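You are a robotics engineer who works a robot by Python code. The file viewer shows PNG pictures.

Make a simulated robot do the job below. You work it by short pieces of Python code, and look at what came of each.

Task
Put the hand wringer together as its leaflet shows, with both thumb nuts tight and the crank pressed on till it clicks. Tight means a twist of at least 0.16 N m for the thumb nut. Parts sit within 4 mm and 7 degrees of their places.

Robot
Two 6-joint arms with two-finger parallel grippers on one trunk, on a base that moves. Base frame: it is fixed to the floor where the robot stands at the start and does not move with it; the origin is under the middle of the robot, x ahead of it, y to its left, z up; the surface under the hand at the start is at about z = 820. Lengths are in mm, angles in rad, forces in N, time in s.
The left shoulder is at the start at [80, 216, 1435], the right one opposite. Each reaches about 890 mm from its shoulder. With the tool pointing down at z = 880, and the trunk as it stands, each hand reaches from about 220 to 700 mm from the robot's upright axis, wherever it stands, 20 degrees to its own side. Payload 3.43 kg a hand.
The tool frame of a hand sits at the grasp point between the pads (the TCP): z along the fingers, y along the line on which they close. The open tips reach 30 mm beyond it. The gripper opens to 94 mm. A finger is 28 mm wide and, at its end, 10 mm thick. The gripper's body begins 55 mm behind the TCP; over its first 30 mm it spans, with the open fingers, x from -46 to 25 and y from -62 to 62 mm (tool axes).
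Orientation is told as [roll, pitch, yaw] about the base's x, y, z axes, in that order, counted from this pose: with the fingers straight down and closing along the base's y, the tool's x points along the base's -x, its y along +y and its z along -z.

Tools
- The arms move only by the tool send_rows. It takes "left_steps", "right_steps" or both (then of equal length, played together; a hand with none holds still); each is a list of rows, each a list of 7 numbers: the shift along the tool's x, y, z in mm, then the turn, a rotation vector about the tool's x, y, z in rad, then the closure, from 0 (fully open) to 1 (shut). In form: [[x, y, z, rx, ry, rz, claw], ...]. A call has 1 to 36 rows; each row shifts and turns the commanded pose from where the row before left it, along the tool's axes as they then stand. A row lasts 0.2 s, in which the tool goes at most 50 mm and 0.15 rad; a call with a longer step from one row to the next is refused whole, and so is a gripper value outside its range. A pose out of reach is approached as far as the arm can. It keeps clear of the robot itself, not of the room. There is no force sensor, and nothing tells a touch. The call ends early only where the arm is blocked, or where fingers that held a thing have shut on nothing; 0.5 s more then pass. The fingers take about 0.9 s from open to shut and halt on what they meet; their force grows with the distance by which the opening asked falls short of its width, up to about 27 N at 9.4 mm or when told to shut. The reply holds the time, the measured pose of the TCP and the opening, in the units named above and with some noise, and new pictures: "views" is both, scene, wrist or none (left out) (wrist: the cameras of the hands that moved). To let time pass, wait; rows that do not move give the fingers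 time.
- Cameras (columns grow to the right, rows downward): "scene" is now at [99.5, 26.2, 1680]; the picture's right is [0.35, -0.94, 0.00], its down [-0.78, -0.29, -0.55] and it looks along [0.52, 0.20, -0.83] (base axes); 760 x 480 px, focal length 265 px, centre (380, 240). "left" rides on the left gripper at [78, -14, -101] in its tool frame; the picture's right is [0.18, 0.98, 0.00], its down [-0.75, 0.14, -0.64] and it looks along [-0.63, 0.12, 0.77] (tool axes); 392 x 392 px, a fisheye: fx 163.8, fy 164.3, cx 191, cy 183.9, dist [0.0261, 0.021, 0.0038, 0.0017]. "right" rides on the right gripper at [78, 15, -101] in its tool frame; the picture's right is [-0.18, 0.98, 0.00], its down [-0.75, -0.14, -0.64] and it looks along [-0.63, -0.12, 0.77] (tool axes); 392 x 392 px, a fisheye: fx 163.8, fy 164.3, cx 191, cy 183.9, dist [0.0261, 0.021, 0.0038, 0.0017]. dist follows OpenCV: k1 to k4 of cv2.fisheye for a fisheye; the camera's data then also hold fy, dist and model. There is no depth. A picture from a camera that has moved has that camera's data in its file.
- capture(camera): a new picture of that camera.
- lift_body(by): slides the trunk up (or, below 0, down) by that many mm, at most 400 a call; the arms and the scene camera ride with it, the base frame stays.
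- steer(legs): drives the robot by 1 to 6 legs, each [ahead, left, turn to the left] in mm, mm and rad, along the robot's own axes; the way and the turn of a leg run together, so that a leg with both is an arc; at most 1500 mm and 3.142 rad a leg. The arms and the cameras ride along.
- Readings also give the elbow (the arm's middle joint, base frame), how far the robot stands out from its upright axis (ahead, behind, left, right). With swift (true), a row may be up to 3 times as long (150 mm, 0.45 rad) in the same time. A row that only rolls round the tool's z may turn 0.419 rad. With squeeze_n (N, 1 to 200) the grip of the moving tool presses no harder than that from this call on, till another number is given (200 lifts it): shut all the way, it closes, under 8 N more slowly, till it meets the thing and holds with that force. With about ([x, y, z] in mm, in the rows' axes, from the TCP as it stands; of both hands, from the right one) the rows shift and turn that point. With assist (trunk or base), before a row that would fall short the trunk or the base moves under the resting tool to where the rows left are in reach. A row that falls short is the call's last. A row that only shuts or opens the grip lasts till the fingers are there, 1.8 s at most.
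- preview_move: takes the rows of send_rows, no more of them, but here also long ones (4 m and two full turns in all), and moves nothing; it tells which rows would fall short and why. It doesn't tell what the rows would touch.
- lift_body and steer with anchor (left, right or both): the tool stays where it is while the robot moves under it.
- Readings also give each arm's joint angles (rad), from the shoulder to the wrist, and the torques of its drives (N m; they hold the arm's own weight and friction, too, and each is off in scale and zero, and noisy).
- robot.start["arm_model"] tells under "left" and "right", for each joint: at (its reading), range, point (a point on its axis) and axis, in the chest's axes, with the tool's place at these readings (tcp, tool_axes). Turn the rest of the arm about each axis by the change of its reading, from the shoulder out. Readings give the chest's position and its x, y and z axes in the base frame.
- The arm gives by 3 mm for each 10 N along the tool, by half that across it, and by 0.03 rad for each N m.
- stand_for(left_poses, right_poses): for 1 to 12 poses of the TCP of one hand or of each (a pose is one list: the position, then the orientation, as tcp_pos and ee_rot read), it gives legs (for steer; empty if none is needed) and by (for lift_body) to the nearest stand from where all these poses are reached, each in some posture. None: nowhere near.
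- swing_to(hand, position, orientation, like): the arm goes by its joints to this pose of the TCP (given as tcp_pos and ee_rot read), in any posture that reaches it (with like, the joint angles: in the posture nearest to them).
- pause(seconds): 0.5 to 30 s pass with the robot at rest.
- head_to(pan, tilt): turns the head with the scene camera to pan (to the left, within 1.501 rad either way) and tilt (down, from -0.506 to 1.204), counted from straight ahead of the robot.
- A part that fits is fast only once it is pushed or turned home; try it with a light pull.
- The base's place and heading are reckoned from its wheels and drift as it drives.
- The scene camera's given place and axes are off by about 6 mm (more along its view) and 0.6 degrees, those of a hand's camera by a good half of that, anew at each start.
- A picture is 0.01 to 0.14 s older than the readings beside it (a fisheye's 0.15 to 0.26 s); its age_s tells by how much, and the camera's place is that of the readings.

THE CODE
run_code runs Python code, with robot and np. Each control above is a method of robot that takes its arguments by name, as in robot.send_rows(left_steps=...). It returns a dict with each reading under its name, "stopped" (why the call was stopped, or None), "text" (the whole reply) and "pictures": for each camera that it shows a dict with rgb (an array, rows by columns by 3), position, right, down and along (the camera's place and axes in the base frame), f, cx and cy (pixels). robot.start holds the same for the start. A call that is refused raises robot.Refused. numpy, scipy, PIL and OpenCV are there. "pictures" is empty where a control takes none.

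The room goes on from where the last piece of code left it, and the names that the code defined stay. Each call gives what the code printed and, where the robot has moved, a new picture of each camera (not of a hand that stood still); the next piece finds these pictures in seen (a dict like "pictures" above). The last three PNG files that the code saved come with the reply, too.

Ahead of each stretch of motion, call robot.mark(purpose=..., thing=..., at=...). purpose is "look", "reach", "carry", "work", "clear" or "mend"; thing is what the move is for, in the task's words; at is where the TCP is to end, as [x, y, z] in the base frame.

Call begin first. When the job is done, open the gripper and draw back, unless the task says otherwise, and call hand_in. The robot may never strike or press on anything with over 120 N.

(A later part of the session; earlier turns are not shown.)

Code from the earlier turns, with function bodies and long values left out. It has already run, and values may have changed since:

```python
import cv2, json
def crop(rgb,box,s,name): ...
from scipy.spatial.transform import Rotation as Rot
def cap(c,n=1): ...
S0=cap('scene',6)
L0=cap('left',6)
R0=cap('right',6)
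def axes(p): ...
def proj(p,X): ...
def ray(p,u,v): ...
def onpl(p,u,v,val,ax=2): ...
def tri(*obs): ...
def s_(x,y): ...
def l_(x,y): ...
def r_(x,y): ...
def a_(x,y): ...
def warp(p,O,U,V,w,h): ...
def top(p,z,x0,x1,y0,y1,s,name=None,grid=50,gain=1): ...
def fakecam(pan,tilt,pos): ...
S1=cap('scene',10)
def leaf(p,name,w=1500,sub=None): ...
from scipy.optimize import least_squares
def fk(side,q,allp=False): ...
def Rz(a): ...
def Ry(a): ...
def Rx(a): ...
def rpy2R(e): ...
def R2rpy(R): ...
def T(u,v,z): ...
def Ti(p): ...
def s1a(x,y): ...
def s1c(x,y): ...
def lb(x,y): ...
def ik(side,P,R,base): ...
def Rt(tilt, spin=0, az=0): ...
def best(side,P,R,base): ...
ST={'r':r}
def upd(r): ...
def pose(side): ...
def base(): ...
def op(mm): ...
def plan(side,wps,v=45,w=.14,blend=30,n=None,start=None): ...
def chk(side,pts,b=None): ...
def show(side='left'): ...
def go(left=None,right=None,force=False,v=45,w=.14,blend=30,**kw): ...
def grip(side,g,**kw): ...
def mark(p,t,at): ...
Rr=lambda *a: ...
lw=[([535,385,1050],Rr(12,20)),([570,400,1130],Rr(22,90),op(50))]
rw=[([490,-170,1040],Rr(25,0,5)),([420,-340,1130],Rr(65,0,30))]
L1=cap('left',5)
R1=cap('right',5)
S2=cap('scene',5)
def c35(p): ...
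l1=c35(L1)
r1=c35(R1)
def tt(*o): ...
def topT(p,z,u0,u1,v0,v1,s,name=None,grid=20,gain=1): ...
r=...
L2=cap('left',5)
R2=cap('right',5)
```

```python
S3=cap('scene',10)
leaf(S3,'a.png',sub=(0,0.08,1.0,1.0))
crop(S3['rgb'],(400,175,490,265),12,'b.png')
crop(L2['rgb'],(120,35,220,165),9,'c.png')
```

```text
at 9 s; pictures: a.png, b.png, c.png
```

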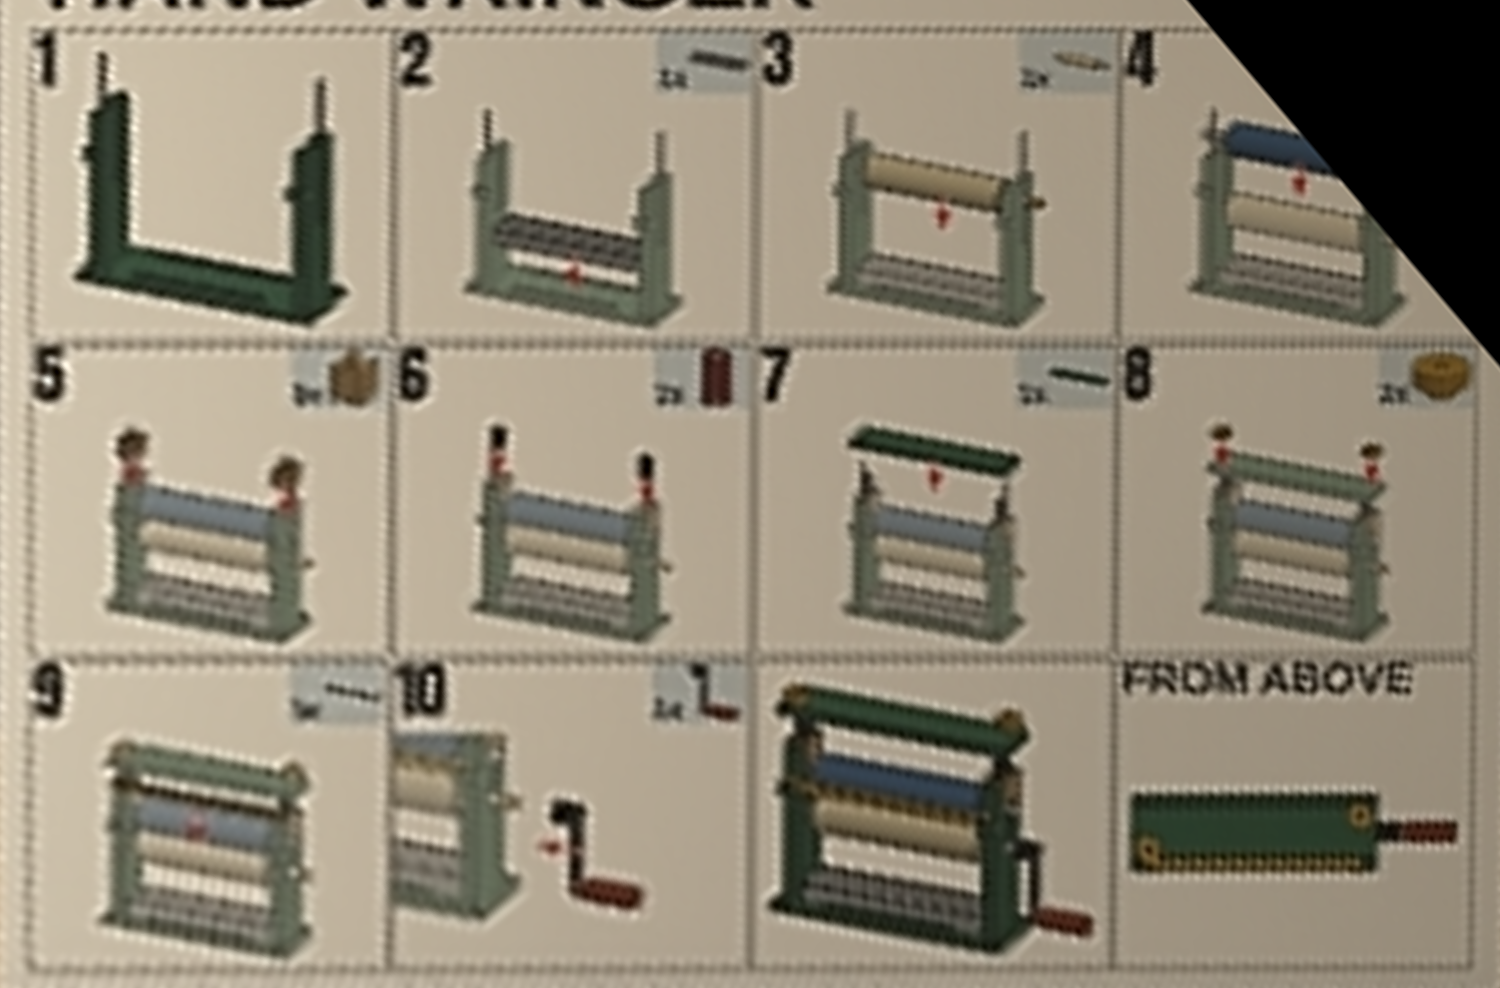

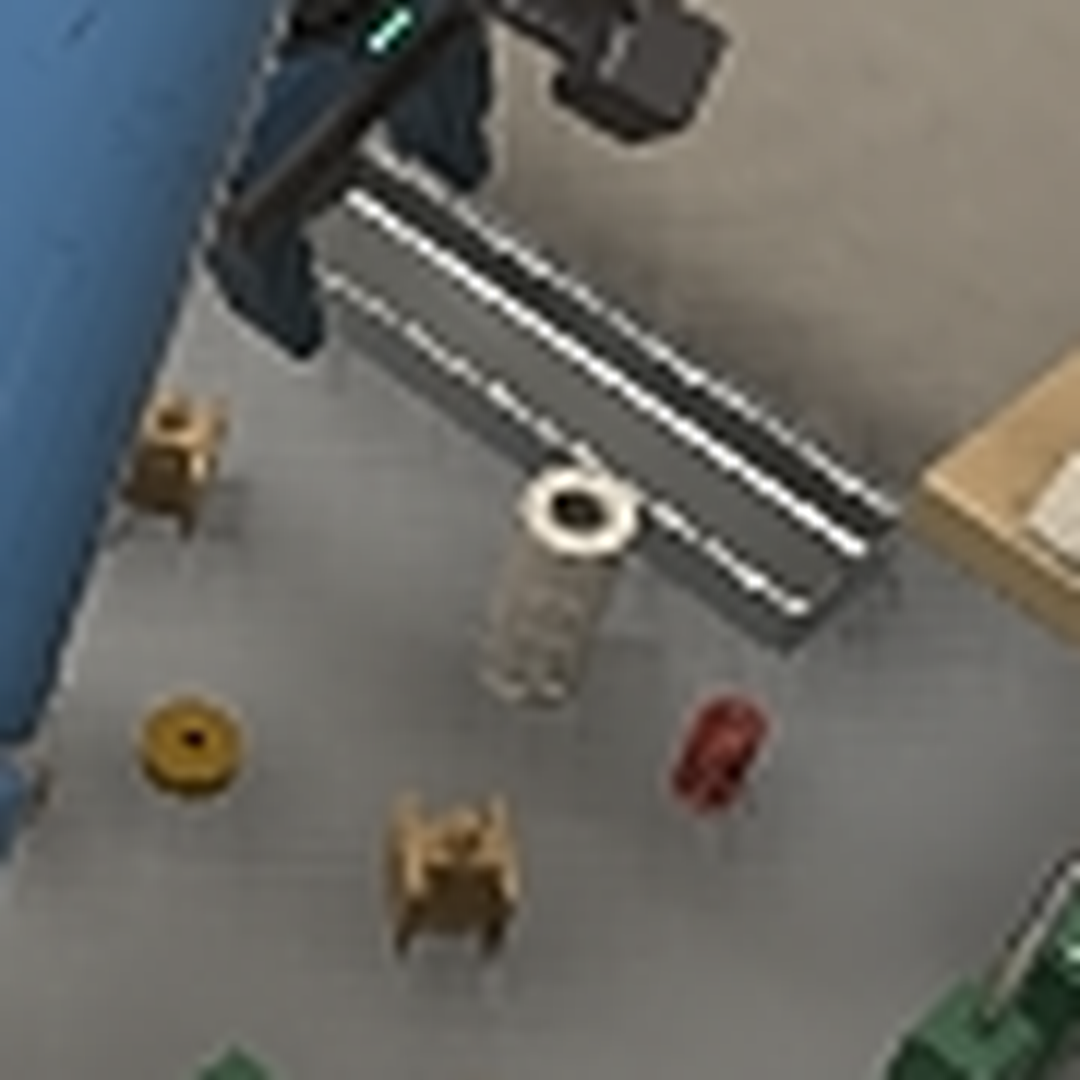

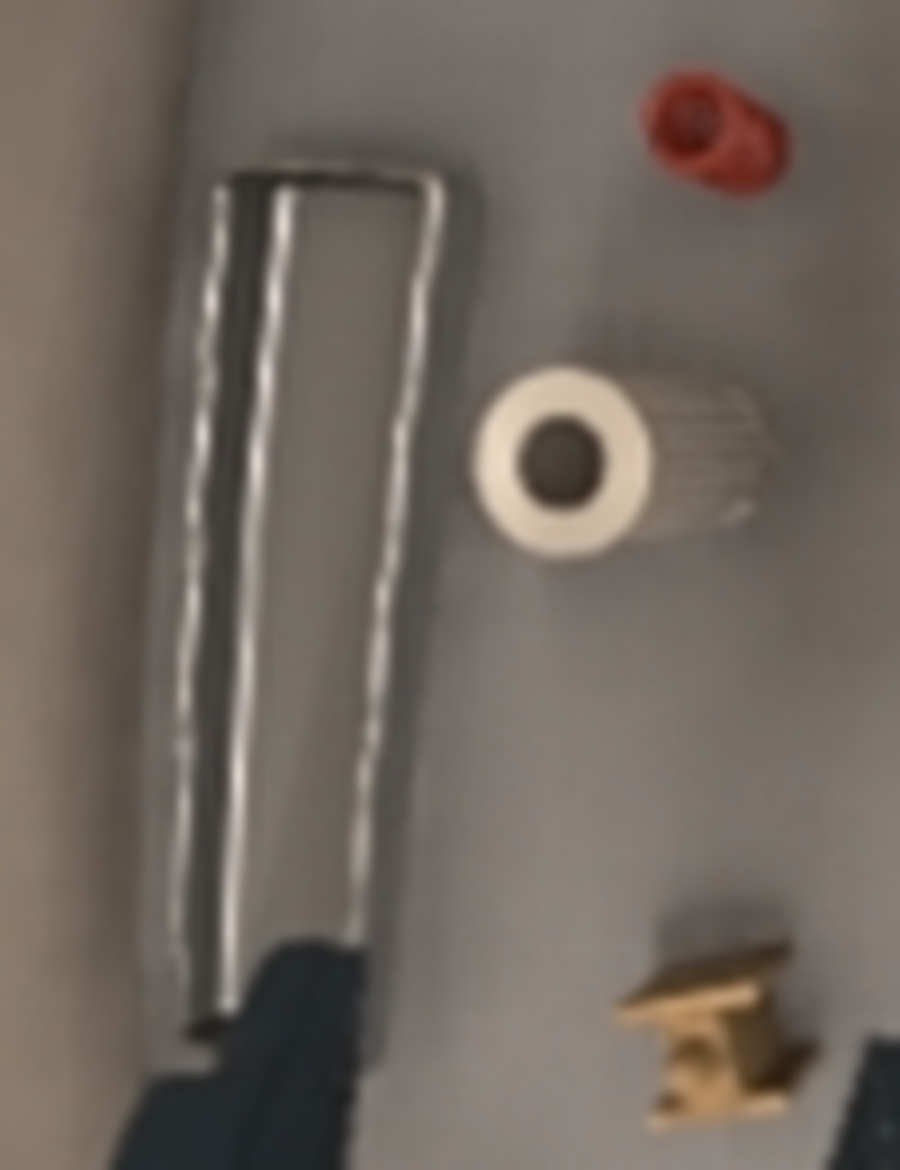

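```python
mark('reach','drip tray',T(867,408,856))
go(left=[(T(830,406,985),Rt(17,90),op(34)),(T(858,408,925),Rt(14,90),op(30))])
L3=cap('left',5);S4=cap('scene',5)
crop(L3['rgb'],(0,0,392,260),3.5,'a.png')
```

```text
err [ 0.2 -1.6 -0.3] [-0.001 -0.001 -0.004] rows 6
left T [858.2 406.4 924.7] z [ 0.243 -0.002 -0.97 ] y [-0.97   0.003 -0.243] open 30.3 q [0.321, 0.787, 0.0, 0.944, 0.079, -1.501, 1.25] tq [0.1, 22.24, -1.01, 8.72, 0.16, 0.27, 0.05] chest [157.1, 18.2, 1340.0] t 10.6 stopped None
at 11 s; pictures: scene, left, a.png
```

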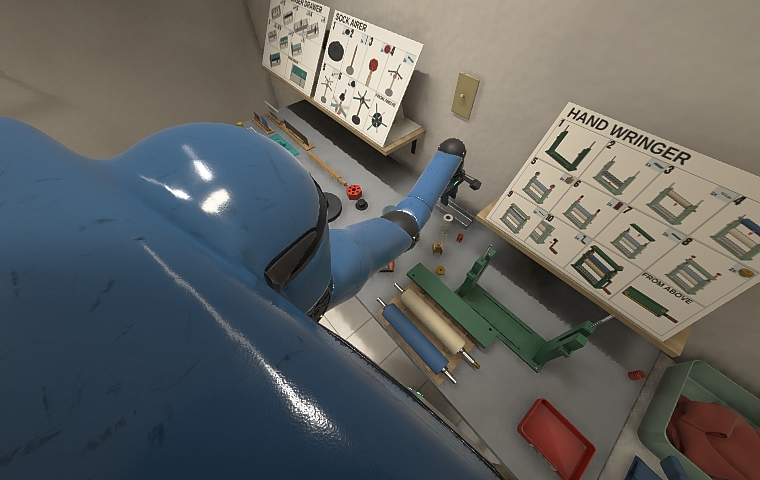

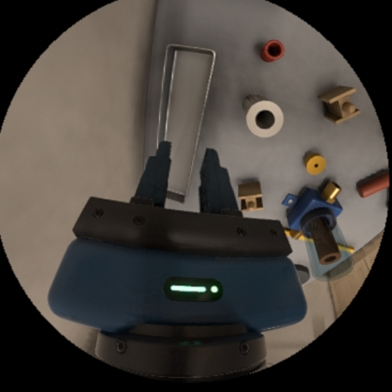

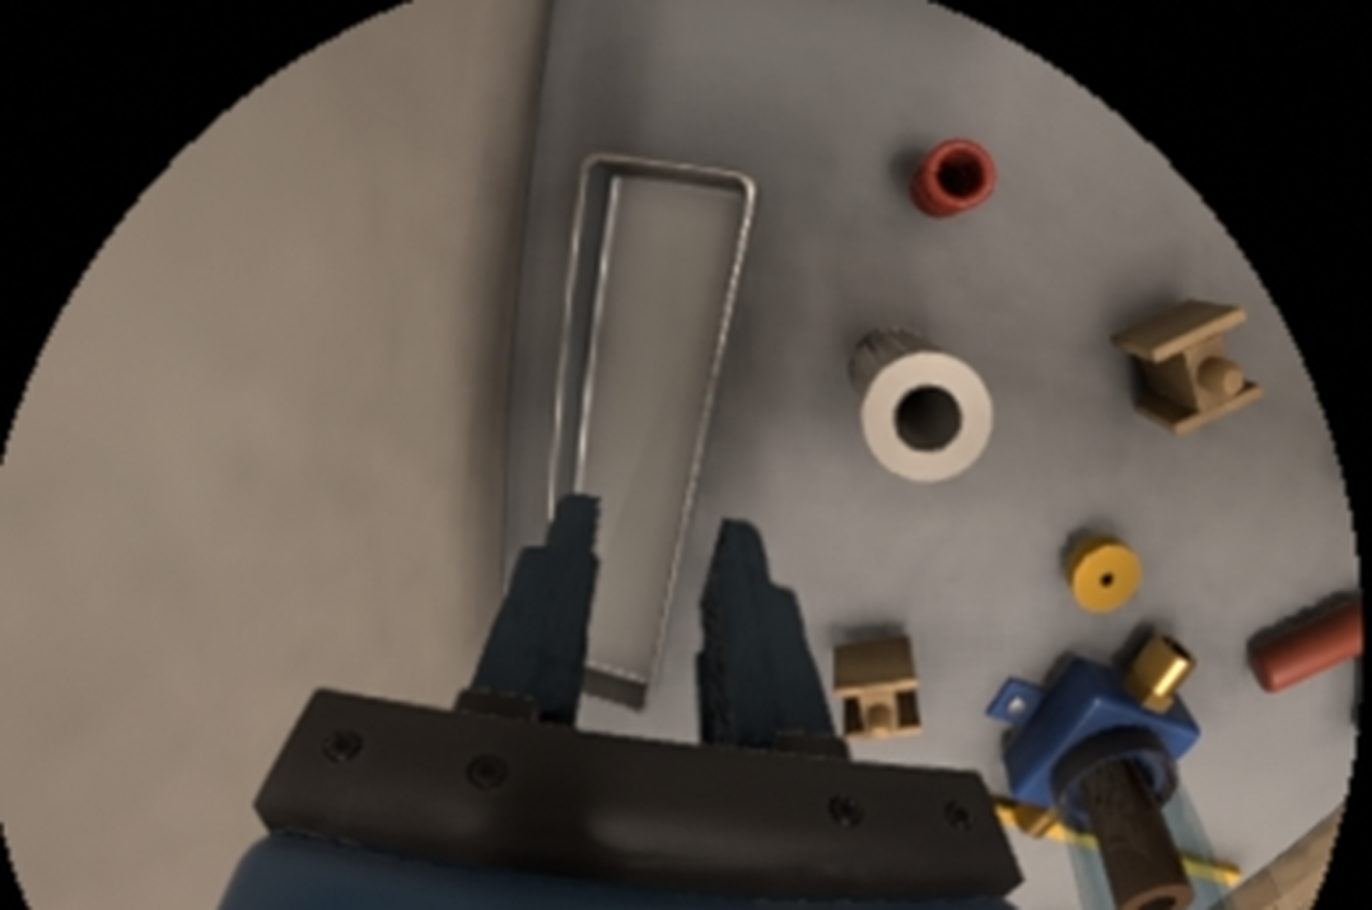

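```python
def cen(o,rad=2.5,sign=-1):
    p,u,v=o; g=cv2.cvtColor(p['rgb'],cv2.COLOR_RGB2GRAY).astype(np.float32)
    for _ in range(5):
        yy,xx=np.mgrid[-rad:rad+.01:.25,-rad:rad+.01:.25]; rr=np.hypot(xx,yy)
        pa=cv2.remap(g,(xx+u).astype(np.float32),(yy+v).astype(np.float32),cv2.INTER_CUBIC)*sign
        bg=np.median(pa[(rr>rad*.85)&(rr<=rad)]); mx=pa[rr<=rad].max(); w=np.clip(pa-(bg+.35*(mx-bg)),0,.4*(mx-bg))*(rr<=rad)
        u+=(w*xx).sum()/w.sum(); v+=(w*yy).sum()/w.sum()
    return (p,float(u),float(v))
for p,c,e in [(L0,'left',0),(L1,'left',0),(L2,'left',1),(L3,'left',1),(R0,'right',0),(R1,'right',0),(R2,'right',1),(S0,'scene',0),(S1,'scene',0),(S2,'scene',0),(S3,'scene',1),(S4,'scene',1)]: p['cam']=c;p['ep']=e
l2=c35(L2);l3=c35(L3);r2=c35(R2)
s3b=lambda x,y:(S3,400+x/12-.5,175+y/12-.5)
OB={
'nut1':[cen(o) for o in [l_(476,542),l1(763,252),l2(1029,173),r_(1151,481),s_(406,428),s1a(643,853),(S3,440.5,270)]],
'nut2':[cen(o) for o in [l_(695,597),l1(690,449),l2(861,432),l3(1106,579),s3b(193,739)]],
'holeL':[cen(o,3.5) for o in [l_(514,422),l1(904,331),l2(1225,332)]]+[cen(o) for o in [s_(304,509),s1a(433,912),(S3,415,276.5)]],
'holeR':[cen(o,3) for o in [l_(143,491),r_(954,493)]]+[cen(o,2) for o in [r1(965,211),r2(1115,242),s_(723,541),s1c(408,658),(S3,490,329.5)]],
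'cart':[cen(l1(525,390),4.5),cen(l2(638,302),7.5),cen(l3(927,416),14),cen(s1a(657,408),3),cen(s3b(578,510),3.3),cen(s_(313,183),2.5)],
'scrF':[l1(690,535),l2(827,553),l3(1017,705)],
'scrN':[lb(728,255),l1(808,567),l2(974,613)],
'spr1':[l1(551,293),l2(689,169),l3(961,174)],
'peg1':[l1(661,337),l2(874,259),l3(1222,379)],
'core':[cen(l1(710,613),4.5),cen(l2(893,683),7)],
'studL':[l_(111,928),r1(1037,442)],
'shelf':[l1(428,226),s1a(920,357),s3b(925,480)],
}
CAL={c:np.zeros(6) for c in ['left','right','scene']}; DR={0:np.zeros(3),1:np.zeros(3)}; EP=1
def fix(p,cal=None,dr=None):
    if p.get('fixed'): return p
    c=(cal or CAL)[p['cam']]; d=(dr or DR)[p['ep']]; M=axes(p)
    pos=p['position']+M@c[:3]; M=M@Rot.from_rotvec(c[3:]).as_matrix()
    o=T(680,30,0); pos=Rz(d[2])@(pos-o)+o+T(d[0],d[1],0); M=Rz(d[2])@M
    q=dict(p); q.update(position=pos,right=M[:,0],down=M[:,1],along=M[:,2],fixed=True); return q
PT={}
def BA(verbose=True):
    names=list(OB); eps=[e for e in DR if e!=1]
    x0=np.r_[CAL['left'],CAL['right'],CAL['scene'],np.concatenate([DR[e] for e in eps]),np.concatenate([tri(*[(fix(p),u,v) for p,u,v in OB[n]])[0] for n in names])]
    k0=18+3*len(eps)
    def un(x): return {'left':x[:6],'right':x[6:12],'scene':x[12:18]},{1:np.zeros(3),**{e:x[18+3*i:21+3*i] for i,e in enumerate(eps)}}
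    def f(x):
        cal,dr=un(x); ch={}; res=[]
        for i,n in enumerate(names):
            for p,u,v in OB[n]:
                if id(p) not in ch: ch[id(p)]=fix(p,cal,dr)
                res+=list((proj(ch[id(p)],x[k0+3*i:k0+3+3*i])-[u,v])/.3)
        res+=list(x[:12]/np.tile([2.5,2.5,3.5,.005,.005,.005],2))+list(x[12:18]/[5,5,8,.009,.009,.009])+list(x[18:k0]/np.tile([5,5,.01],len(eps)))
        return np.array(res)
    s=least_squares(f,x0,loss='soft_l1',f_scale=2,x_scale='jac'); cal,dr=un(s.x); CAL.update(cal);DR.update(dr)
    sd=np.sqrt(np.diag(np.linalg.inv(s.jac.T@s.jac))); j=0
    for i,n in enumerate(names):
        PT[n]=s.x[k0+3*i:k0+3+3*i]; m=len(OB[n]); e=np.linalg.norm(s.fun[j:j+2*m].reshape(-1,2),axis=1)*.3; j+=2*m
        if verbose: print(n,Ti(PT[n]).round(1),sd[k0+3*i:k0+3+3*i].round(1),e.round(1))
    print({k:v.round(4) for k,v in CAL.items()},sd[:6],DR)
BA()
```

```text
nut1 [666.  244.6 835.4] [0.6 0.8 1.4] [0.2 0.2 0.2 0.2 0.2 0.1 0.1]
nut2 [702.  392.5 832.4] [0.5 0.6 1.5] [0.4 0.3 0.4 0.3 0.2]
holeL [568.9 277.2 870.4] [0.6 0.8 1.6] [0.2 0.1 0.1 0.1 0.2 0.3]
holeR [609.5  27.6 870.8] [1.  1.  1.7] [0.1 0.1 0.3 0.1 0.2 0.1 0.2]
cart [811.3 352.4 887.9] [0.6 0.7 1.4] [0.4 0.1 0.2 0.1 0.2 0.1]
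scrF [696.1 470.4 821. ] [0.7 0.9 1.6] [0.4 0.5 0.2]
scrN [597.4 471.4 819.4] [0.7 1.  2.2] [0.2 0.3 0.1]
spr1 [815.4 286.8 848. ] [0.6 0.8 1.6] [0.4 0.7 0.5]
peg1 [720.8 308.7 858.5] [0.7 0.7 1.5] [0.5 0.6 0.2]
core [647.  471.9 921.6] [0.8 1.5 2.5] [0.1 0.1]
studL [ 658.   145.1 1091.6] [1.7 1.5 1.6] [0.1 0.4]
shelf [ 759.2  244.6 1034.7] [2.9 1.  3. ] [0.  0.1 0.1]
{'left': array([ 0.227,  1.119, -2.719,  0.001,  0.009,  0.002]), 'right': array([-2.917,  0.77 ,  1.095,  0.001, -0.004,  0.001]), 'scene': array([ 5.211,  0.409,  1.573, -0.   ,  0.003,  0.   ])} [1.024 0.955 1.491 0.002 0.003 0.002] {0: array([-0.216,  0.87 ,  0.001]), 1: array([0., 0., 0.])}
at 11 s; pictures: none, as the robot has not moved
```

```python
def intool(p,side='left',ps=None):
    q=dict(fix(p)); P,R=ps or p.get('pose') or pose(side)
    q['position']=R.T@(q['position']-P)
    for k in ['right','down','along']: q[k]=R.T@q[k]
    return q
_cap=cap
def cap(c,n=5):
    p=_cap(c,n); p['cam']=c;p['ep']=EP
    if c!='scene': p['pose']=pose(c); p['open']=ST['r'][c+'_opening']
    return p
L3['pose']=pose('left'); q=intool(L3); print(q['position'],q['along'])
for n,uv in [('tipA30',(599,497)),('tipB30',(722,520)),('tipA49',(560,492)),('tipB49',(759,528))]:
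    print(n,onpl(q,uv[0]/3.5-.5,uv[1]/3.5-.5,30))
for n,uv in [('tipA94',(436,440))]: print(n,onpl(q,uv[0]/3.2-.5,uv[1]/3.2-.5,30))
for uv in [(341,745),(487,772),(845,809),(959,815),(318,690),(978,773)]: print(onpl(q,uv[0]/3.5-.5,uv[1]/3.5-.5,19,0))
F=lambda o:(fix(o[0]),o[1],o[2])
def tt(*o):
    X,e=tri(*[F(x) for x in o]); return Ti(X).round(1),e
def pl(o,z): return Ti(onpl(*F(o),z)).round(1)
print('near rim corner',tt(l3(751,180),l2(590,191)),'far rim corner',tt(l3(590,160),l2(508,191)))
print('far floor corner',tt(l3(616,177),l2(531,196)))
for z in [820,836]: print(z,[pl(l3(*c),z) for c in [(752,190),(712,400),(668,600),(644,708),(584,697),(584,170),(557,400),(670,162)]])
topT(fix(L3),836,780,980,270,530,4,'a.png')
topT(fix(L2),836,780,980,270,530,4,'b.png');
```

```text
[  78.796  -15.016 -104.301] [-0.628  0.13   0.767]
tipA30 [ 13.944 -19.614  30.   ]
tipB30 [13.195 12.953 30.   ]
tipA49 [ 13.759 -29.748  30.   ]
tipB49 [12.867 23.228 30.   ]
tipA94 [ 13.749 -51.812  30.   ]
[ 19.    -46.737 -61.074]
[ 19.    -26.546 -61.338]
[ 19.     21.715 -61.318]
[ 19.     41.468 -61.596]
[ 19.    -54.122 -52.379]
[ 19.     49.061 -52.982]
near rim corner (array([872.5, 303.6, 838.2]), [0.9, 0.9]) far rim corner (array([920.2, 306.8, 845.8]), [0.0, 0.0])
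far floor corner (array([918.3, 308.7, 825.3]), [0.7, 0.7])
820 [array([873.6, 305.4, 820. ]), array([870.7, 381.4, 820. ]), array([869.9, 472.8, 820. ]), array([869.6, 542.6, 820. ]), array([902.5, 548.4, 820. ]), array([932.1, 307.7, 820. ]), array([930.5, 395.3, 820. ]), array([902.4, 301.1, 820. ])]
836 [array([871.6, 307.1, 836. ]), array([868.9, 377.3, 836. ]), array([868.1, 461.7, 836. ]), array([867.9, 526.2, 836. ]), array([898.2, 531.5, 836. ]), array([925.6, 309.2, 836. ]), array([924.2, 390.1, 836. ]), array([898.2, 303.2, 836. ])]
at 11 s; pictures: a.png, b.png
```

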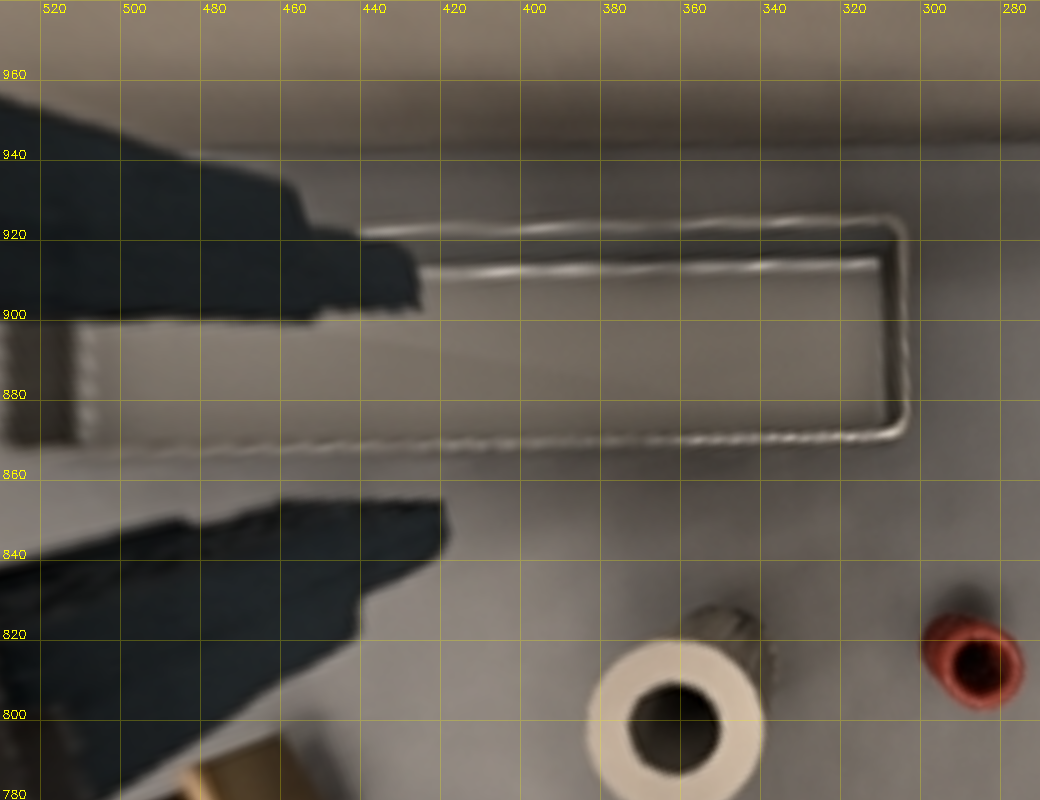

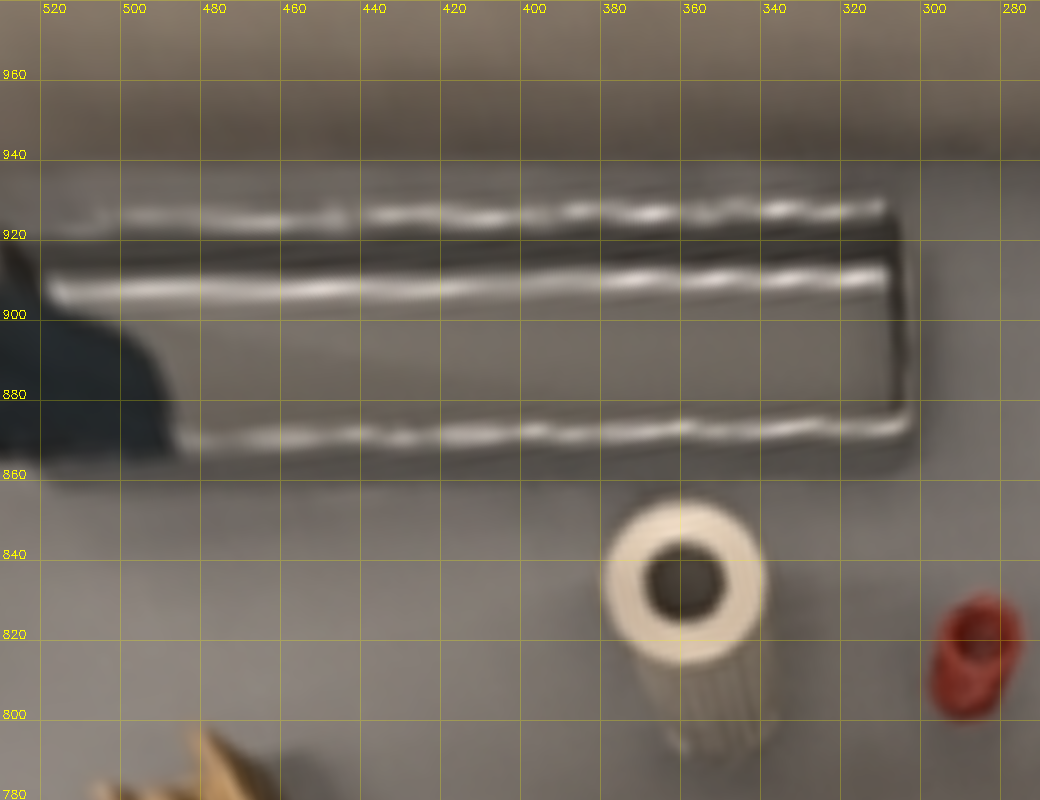

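```python
r=ST['r']; b=base(); P,R=fk('left',r['left_joint angles']); print(Rz(b[2])@P+[b[0],b[1],b[3]]-pose('left')[0])
crop(R2['rgb'],(225,25,350,160),9,'a.png')
crop(S4['rgb'],(450,225,620,380),8,'b.png')
crop(R1['rgb'],(205,30,320,140),10,'c.png')
```

```text
[ 0.18  -0.027  1.249]
at 11 s; pictures: a.png, b.png, c.png
```

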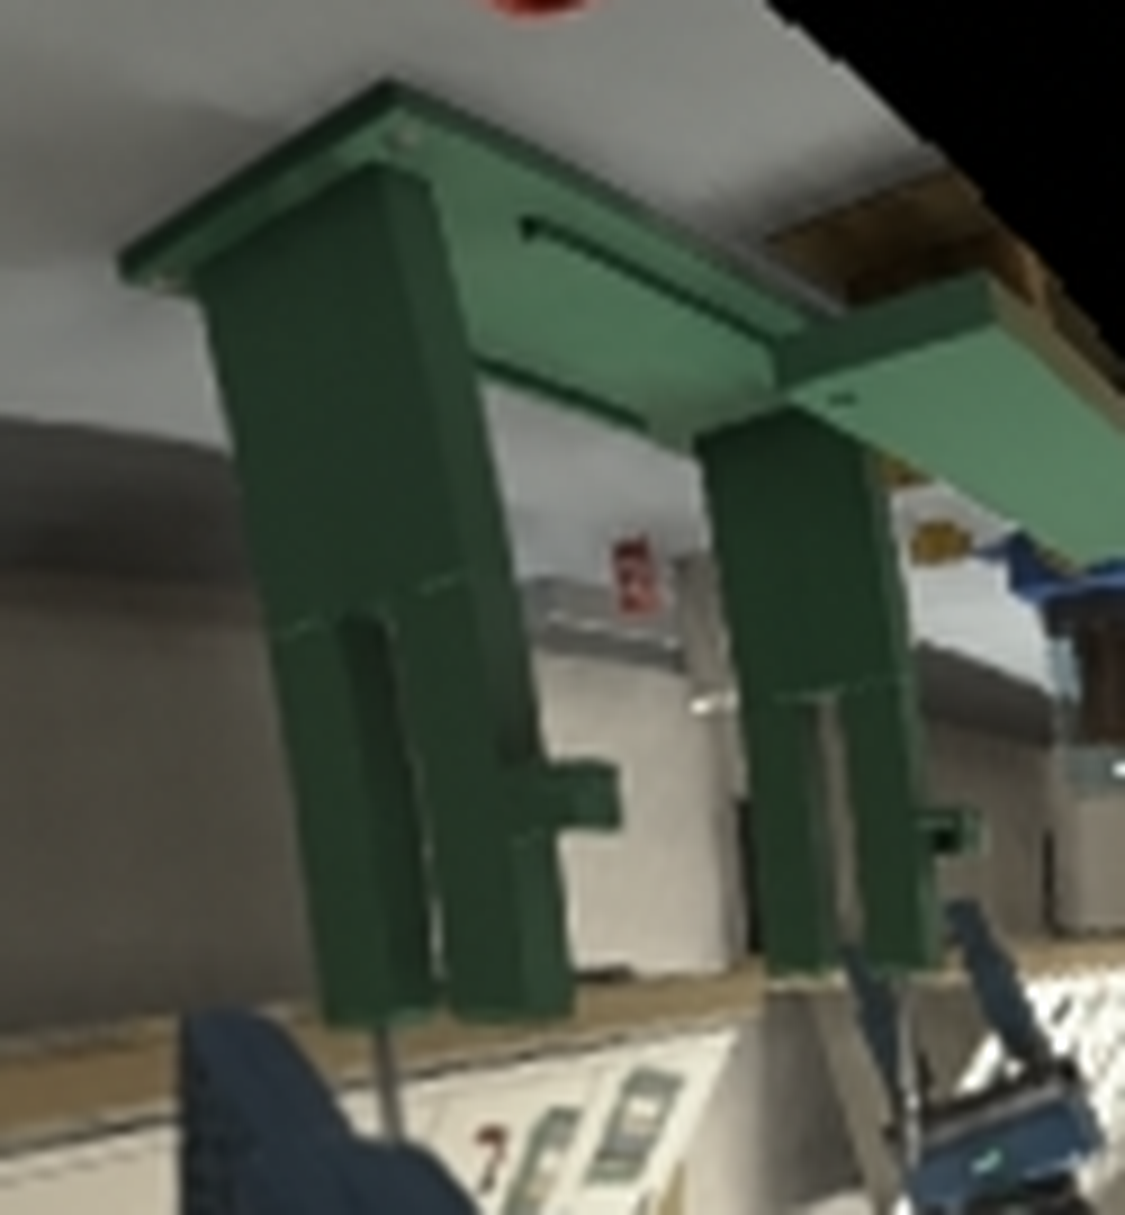

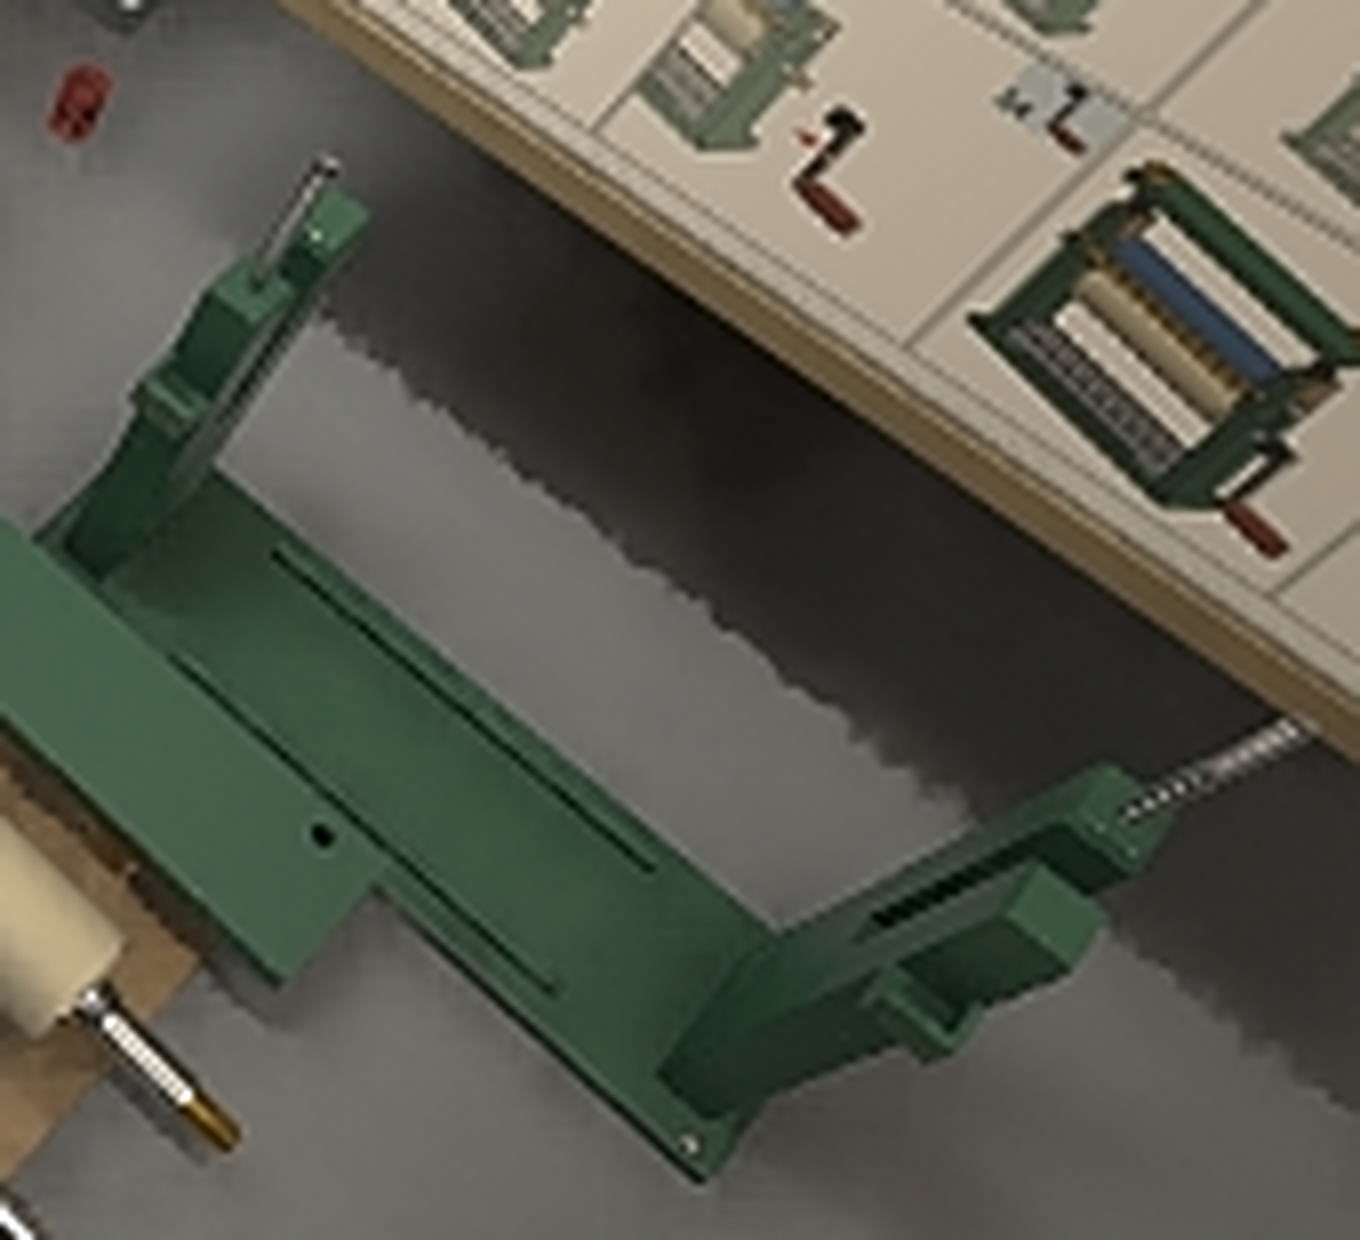

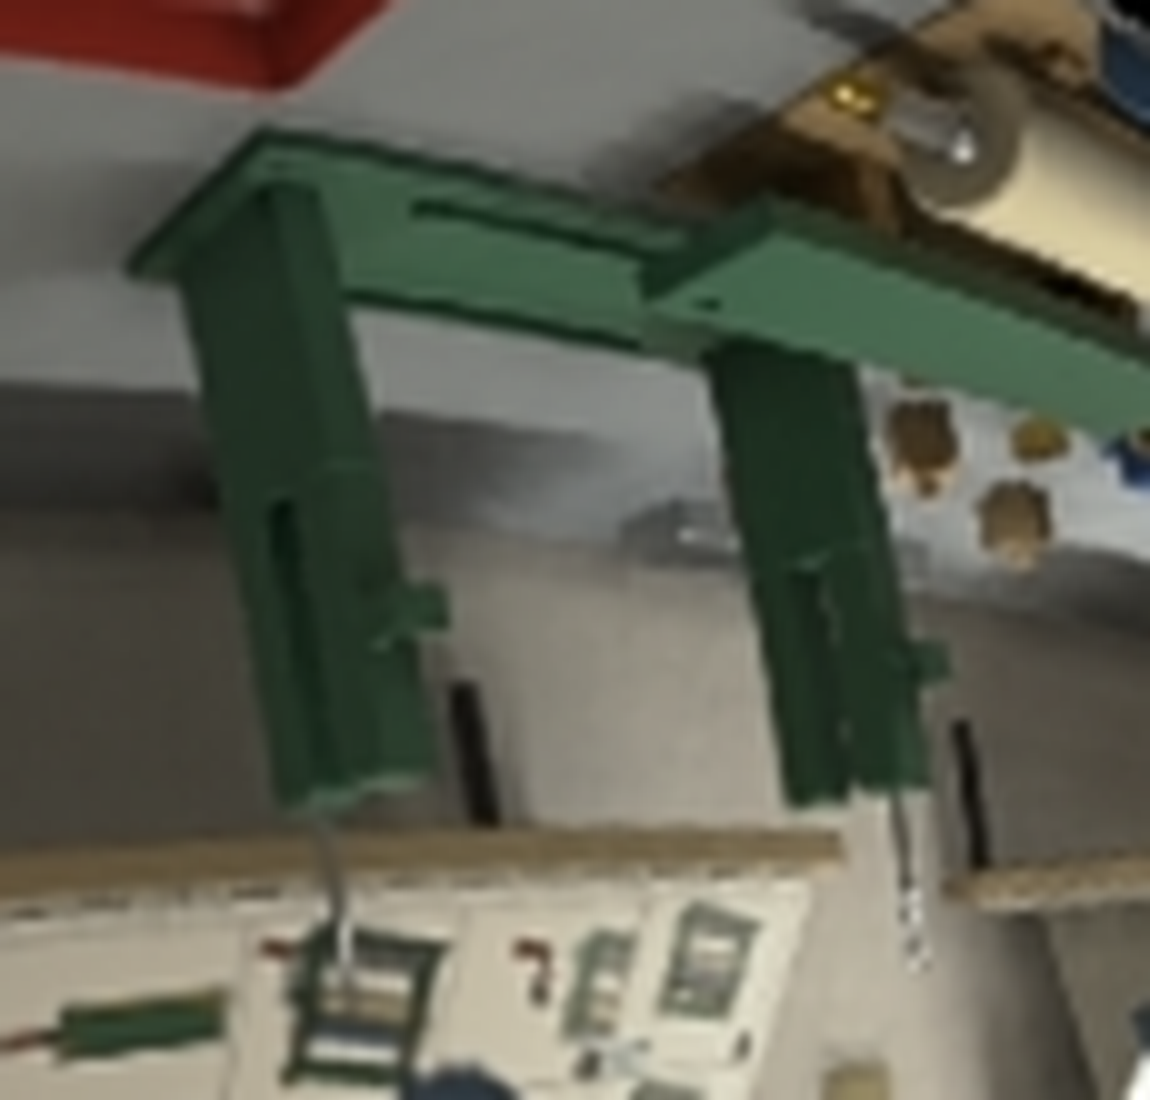

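```python
def cr(p,x0,y0,s): return lambda x,y:(p,x0+x/s-.5,y0+y/s-.5)
s4=cr(S4,450,225,8); r2a=cr(R2,225,25,9); r1c=cr(R1,205,30,10)
FP=dict(u0=678,v0=26,yaw=0,zb=828,zt=1030,zs=1091,hi=113,ho=133,hw=30,hs=7,su=20,a=38,b=134,ru=28,rl=75,zl=930)
def fpt(e,P=None):
    P=P or FP; x=np.array(eval(e,{},dict(P,hm=(P['hi']+P['ho'])/2)),float); x=Rz(P['yaw'])@x; return T(P['u0']+x[0],P['v0']+x[1],x[2])
MO=[(s4(690,1142),'-a,-b,zb+1'),(s4(660,1078),'-hw,-hi,zb'),(s4(706,1118),'-hw,-ho,zb'),(s4(1002,918),'-hw,-hi,zt'),(s4(1066,968),'-hw,-ho,zt'),(s4(1104,915),'-hs,-ho,zt'),(s4(1042,864),'-hs,-hi,zt'),
(s4(1072,812),'hs,-hi,zt'),(s4(1137,865),'hs,-ho,zt'),(s4(1173,818),'hw,-ho,zt'),(s4(1109,765),'hw,-hi,zt'),(s4(1124,815),'su,-hm,zt'),(s4(1305,728),'su,-hm,zs'),
(s4(213,290),'-hw,ho,zt'),(s4(258,324),'-hw,hi,zt'),(s4(294,290),'-hs,hi,zt'),(s4(370,213),'hw,hi,zt'),(s4(256,288),'-su,hm,zt'),(s4(329,165),'-su,hm,zs'),(s4(66,549),'-hw,ho,zb'),(s4(101,582),'-hw,hi,zb'),
(s4(274,552),'ru,rl,zb+2'),(s4(652,870),'ru,-rl,zb+2'),(s4(555,992),'-ru-3,-rl,zb+2'),
(r2a(401,135),'-a,-b,zb+1'),(r2a(165,283),'a,-b,zb+1'),(r2a(383,163),'-hw,-ho,zb'),(r2a(429,180),'-hw,-hi,zb'),(r2a(196,272),'hw,-ho,zb'),(r2a(326,1022),'hw,-ho,zt'),(r2a(529,1018),'-hw,-ho,zt'),(r2a(573,1010),'-hw,-hi,zt'),(r2a(455,1020),'-hs,-ho,zt'),
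(r2a(697,440),'hw,hi,zb'),(r2a(768,972),'hw,hi,zt'),(r2a(937,965),'-hw,ho,zt'),(r2a(278,635),'hw,-ho,zl'),(r2a(470,572),'-hw,-ho,zl'),(r2a(527,228),'-ru-1.5,-rl,zb+2'),
(r1c(916,965),'-su,hm,zs'),(r1c(897,793),'-su,hm,zt'),(l_(111,928),'-su,hm,zs'),(cen(l1(712,121),2.5,1),'a,b,zb+1'),(cen(l1(831,128),2.5,1),'-a,b,zb+1'),(r_(720,546),'-a,-b,zb+1')]
OB.pop('studL',None)
# gripper symmetry pairs (3.5x pixels) with assumed plane
SYM=[((599,497),(722,520),30,2),((560,492),(759,528),30,2),((341,745),(959,815),21,0),((487,772),(845,809),21,0),((318,690),(978,773),21,0)]
def BA(verbose=True,symw=1):
    names=list(OB); eps=[e for e in DR if e!=1]; fk_=list(FP)
    x0=np.r_[CAL['left'],CAL['right'],CAL['scene'],np.concatenate([DR[e] for e in eps]),[FP[k] for k in fk_],np.concatenate([tri(*[(fix(p),u,v) for p,u,v in OB[n]])[0] for n in names])]
    k1=18+3*len(eps); k0=k1+len(fk_); f0=x0[k1:k0].copy()
    def un(x): return {'left':x[:6],'right':x[6:12],'scene':x[12:18]},{1:np.zeros(3),**{e:x[18+3*i:21+3*i] for i,e in enumerate(eps)}},dict(zip(fk_,x[k1:k0]))
    comp=[compile(m[1],'','eval') for m in MO]
    def f(x):
        cal,dr,fp=un(x); items=[(o,x[k0+3*i:k0+3+3*i],.3) for i,n in enumerate(names) for o in OB[n]]+[(m[0],fpt(c,fp),.5) for m,c in zip(MO,comp)]
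        gr={}
        for j,(o,X,sg) in enumerate(items): gr.setdefault(id(o[0]),[]).append(j)
        res=np.zeros((len(items),2))
        for js in gr.values():
            q=fix(items[js[0]][0][0],cal,dr); res[js]=(proj(q,[items[j][1] for j in js])-[items[j][0][1:] for j in js])/np.array([[items[j][2]] for j in js])
        res=list(res.ravel()); q=intool(fix(L3,cal,dr))
        for a,b,val,ax in SYM: res.append(symw*(onpl(q,a[0]/3.5-.5,a[1]/3.5-.5,val,ax)[1]+onpl(q,b[0]/3.5-.5,b[1]/3.5-.5,val,ax)[1])/2/.4)
        res+=list(x[:12]/np.tile([2.5,2.5,3.5,.005,.005,.005],2))+list(x[12:18]/[5,5,8,.009,.009,.009])+list(x[18:k1]/np.tile([5,5,.01],len(eps)))+list((x[k1:k0]-f0)/50)
        return np.array(res)
    s=least_squares(f,x0,loss='soft_l1',f_scale=2,x_scale='jac'); cal,dr,fp=un(s.x); CAL.update(cal);DR.update(dr);FP.update(fp)
    sd=np.sqrt(np.diag(np.linalg.inv(s.jac.T@s.jac))); j=0
    for i,n in enumerate(names):
        PT[n]=s.x[k0+3*i:k0+3+3*i]; m=len(OB[n]); e=np.linalg.norm(s.fun[j:j+2*m].reshape(-1,2),axis=1)*.3; j+=2*m
        if verbose: print(n,Ti(PT[n]).round(1),sd[k0+3*i:k0+3+3*i].round(1),e.round(1))
    print('model res',(np.linalg.norm(s.fun[j:j+2*len(MO)].reshape(-1,2),axis=1)*.5).round(1),'sym',s.fun[j+2*len(MO):j+2*len(MO)+5]*.4,'cost',s.cost)
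    print({k:v.round(4).tolist() for k,v in CAL.items()},sd[:6],{k:v.round(4).tolist() for k,v in DR.items()}); print({k:round(float(v),4 if k=='yaw' else 1) for k,v in FP.items()})
BA(False,0); BA()
```

```text
model res [0.9 0.4 0.3 0.3 0.4 0.1 0.3 0.5 0.  0.5 0.4 0.4 0.3 0.2 0.3 0.2 0.8 0.2 0.3 0.3 0.3 0.1 0.1 0.  0.8 0.5 0.7 0.4 0.2 0.6 0.4 0.1 0.4 0.4 0.5 0.7 0.6
 0.1 0.3 0.3 0.6 0.2 0.9 0.5 0.2] sym [-0. -0. -0. -0. -0.] cost 41.240415488774374
{'left': [0.0044, 1.3534, -1.7732, 0.0024, 0.0105, 0.0002], 'right': [-4.6323, 2.6203, 1.4369, 0.0008, -0.0003, -0.0039], 'scene': [6.9269, 0.9434, 2.6061, 0.0006, 0.001, -0.0004]} [0.941 0.835 1.118 0.002 0.002 0.002] {0: [-0.0368, 0.8616, 0.0008], 1: [0.0, 0.0, 0.0]}
{'u0': 676.7, 'v0': 23.2, 'yaw': 0.0084, 'zb': 830.5, 'zt': 1022.3, 'zs': 1090.9, 'hi': 116.5, 'ho': 133.4, 'hw': 29.4, 'hs': 9.5, 'su': 19.0, 'a': 38.5, 'b': 135.7, 'ru': 29.1, 'rl': 79.2, 'zl': 927.1}
nut1 [665.6 246.1 834.3] [0.6 0.6 1.2] [0.1 0.1 0.3 0.4 0.2 0.2 0.1]
nut2 [701.8 393.2 830.3] [0.5 0.5 1.2] [0.5 0.3 0.5 0.5 0.2]
holeL [569.3 278.6 868. ] [0.5 0.6 1.3] [0.  0.4 0.2 0.2 0.1 0.3]
holeR [609.9  29.  869.5] [0.8 0.9 1.2] [0.2 0.1 0.3 0.1 0.3 0.2 0.3]
cart [809.9 352.9 886.7] [0.4 0.6 1.2] [0.4 0.1 0.3 0.3 0.3 0.1]
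scrF [696.1 470.5 818.8] [0.7 0.9 1.4] [0.4 0.6 0.3]
scrN [597.8 472.  816.9] [0.6 0.9 1.9] [0.2 0.3 0.1]
spr1 [814.1 288.  847.2] [0.5 0.7 1.3] [0.7 0.8 0.6]
peg1 [720.2 309.8 856.1] [0.7 0.6 1.3] [0.6 0.7 0.3]
core [646.5 472.2 919. ] [0.7 1.5 2.3] [0. 0.]
shelf [ 756.3  245.4 1034.3] [2.5 0.9 2.6] [0.1 0.1 0.2]
model res [0.8 0.5 0.3 0.4 0.4 0.1 0.3 0.5 0.1 0.5 0.4 0.6 0.3 0.2 0.3 0.2 0.8 0.1 0.5 0.3 0.4 0.  0.1 0.1 0.8 0.5 0.8 0.4 0.2 0.6 0.4 0.1 0.4 0.4 0.5 0.8 0.6
 0.1 0.3 0.2 0.6 0.5 1.2 0.7 0.2] sym [-0.963 -0.915 -0.058  0.197 -0.036] cost 53.92666137187143
{'left': [3.6174, 0.4095, -0.0268, 0.0016, 0.0031, -0.0], 'right': [-2.9354, 1.3229, 1.7042, 0.0017, -0.0005, -0.0033], 'scene': [5.8988, 0.7815, 5.1443, -0.0003, 0.001, -0.0005]} [0.289 0.802 1.068 0.002 0.001 0.002] {0: [-0.1963, 0.7834, 0.002], 1: [0.0, 0.0, 0.0]}
{'u0': 676.0, 'v0': 24.7, 'yaw': 0.0092, 'zb': 829.5, 'zt': 1021.1, 'zs': 1089.9, 'hi': 116.4, 'ho': 133.3, 'hw': 29.4, 'hs': 9.5, 'su': 18.5, 'a': 38.6, 'b': 135.4, 'ru': 29.0, 'rl': 79.2, 'zl': 926.1}
at 11 s; pictures: none, as the robot has not moved
```

```python
print('near rim corner',tt(l3(751,180),l2(590,191)),'far floor corner',tt(l3(616,177),l2(531,196)))
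w=[pl(l3(*c),838) for c in [(752,190),(712,400),(668,600),(644,708),(584,697),(584,170),(557,400),(670,162)]]; print(w)
uw=np.interp(413,[w[1][1],w[2][1]],[w[1][0],w[2][0]])
Pg=T(uw-6,413,856); Rg=Rt(14,90,1)
print(ik('left',Pg,Rg,base())[0])
mark('reach','drip tray',Pg)
go(left=[(Pg+[0,0,30],Rg,op(20)),(Pg,Rg)],v=25)
L4=cap('left'); crop(L4['rgb'],(90,20,310,230),5,'a.png')
```

```text
near rim corner (array([870.3, 304.5, 838.3]), [1.0, 1.0]) far floor corner (array([915.2, 309.5, 826.8]), [0.9, 0.9])
[array([869.3, 308.4, 838. ]), array([866.7, 376.7, 838. ]), array([866.2, 459. , 838. ]), array([866. , 521.9, 838. ]), array([895.7, 527.2, 838. ]), array([921.9, 310.3, 838. ]), array([920.7, 389.2, 838. ]), array([895.2, 304.5, 838. ])]
(array([ 0.328,  0.836,  0.   ,  0.629,  0.079, -1.234,  1.242]), np.float64(0.5943322765930139), np.float64(669.5544687071636))
err [ 0.5  0.8 -0.6] [-0.002  0.003  0.002] rows 4
left T [861.  413.8 855.4] z [ 0.239  0.003 -0.971] y [-0.971 -0.019 -0.239] open 20.1 q [0.33, 0.838, 0.0, 0.627, 0.079, -1.236, 1.241] tq [0.2, 22.92, -0.94, 8.37, 0.13, 0.14, 0.09] chest [157.0, 18.1, 1340.0] t 11.7 stopped None
at 12 s; pictures: scene, left, a.png
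```

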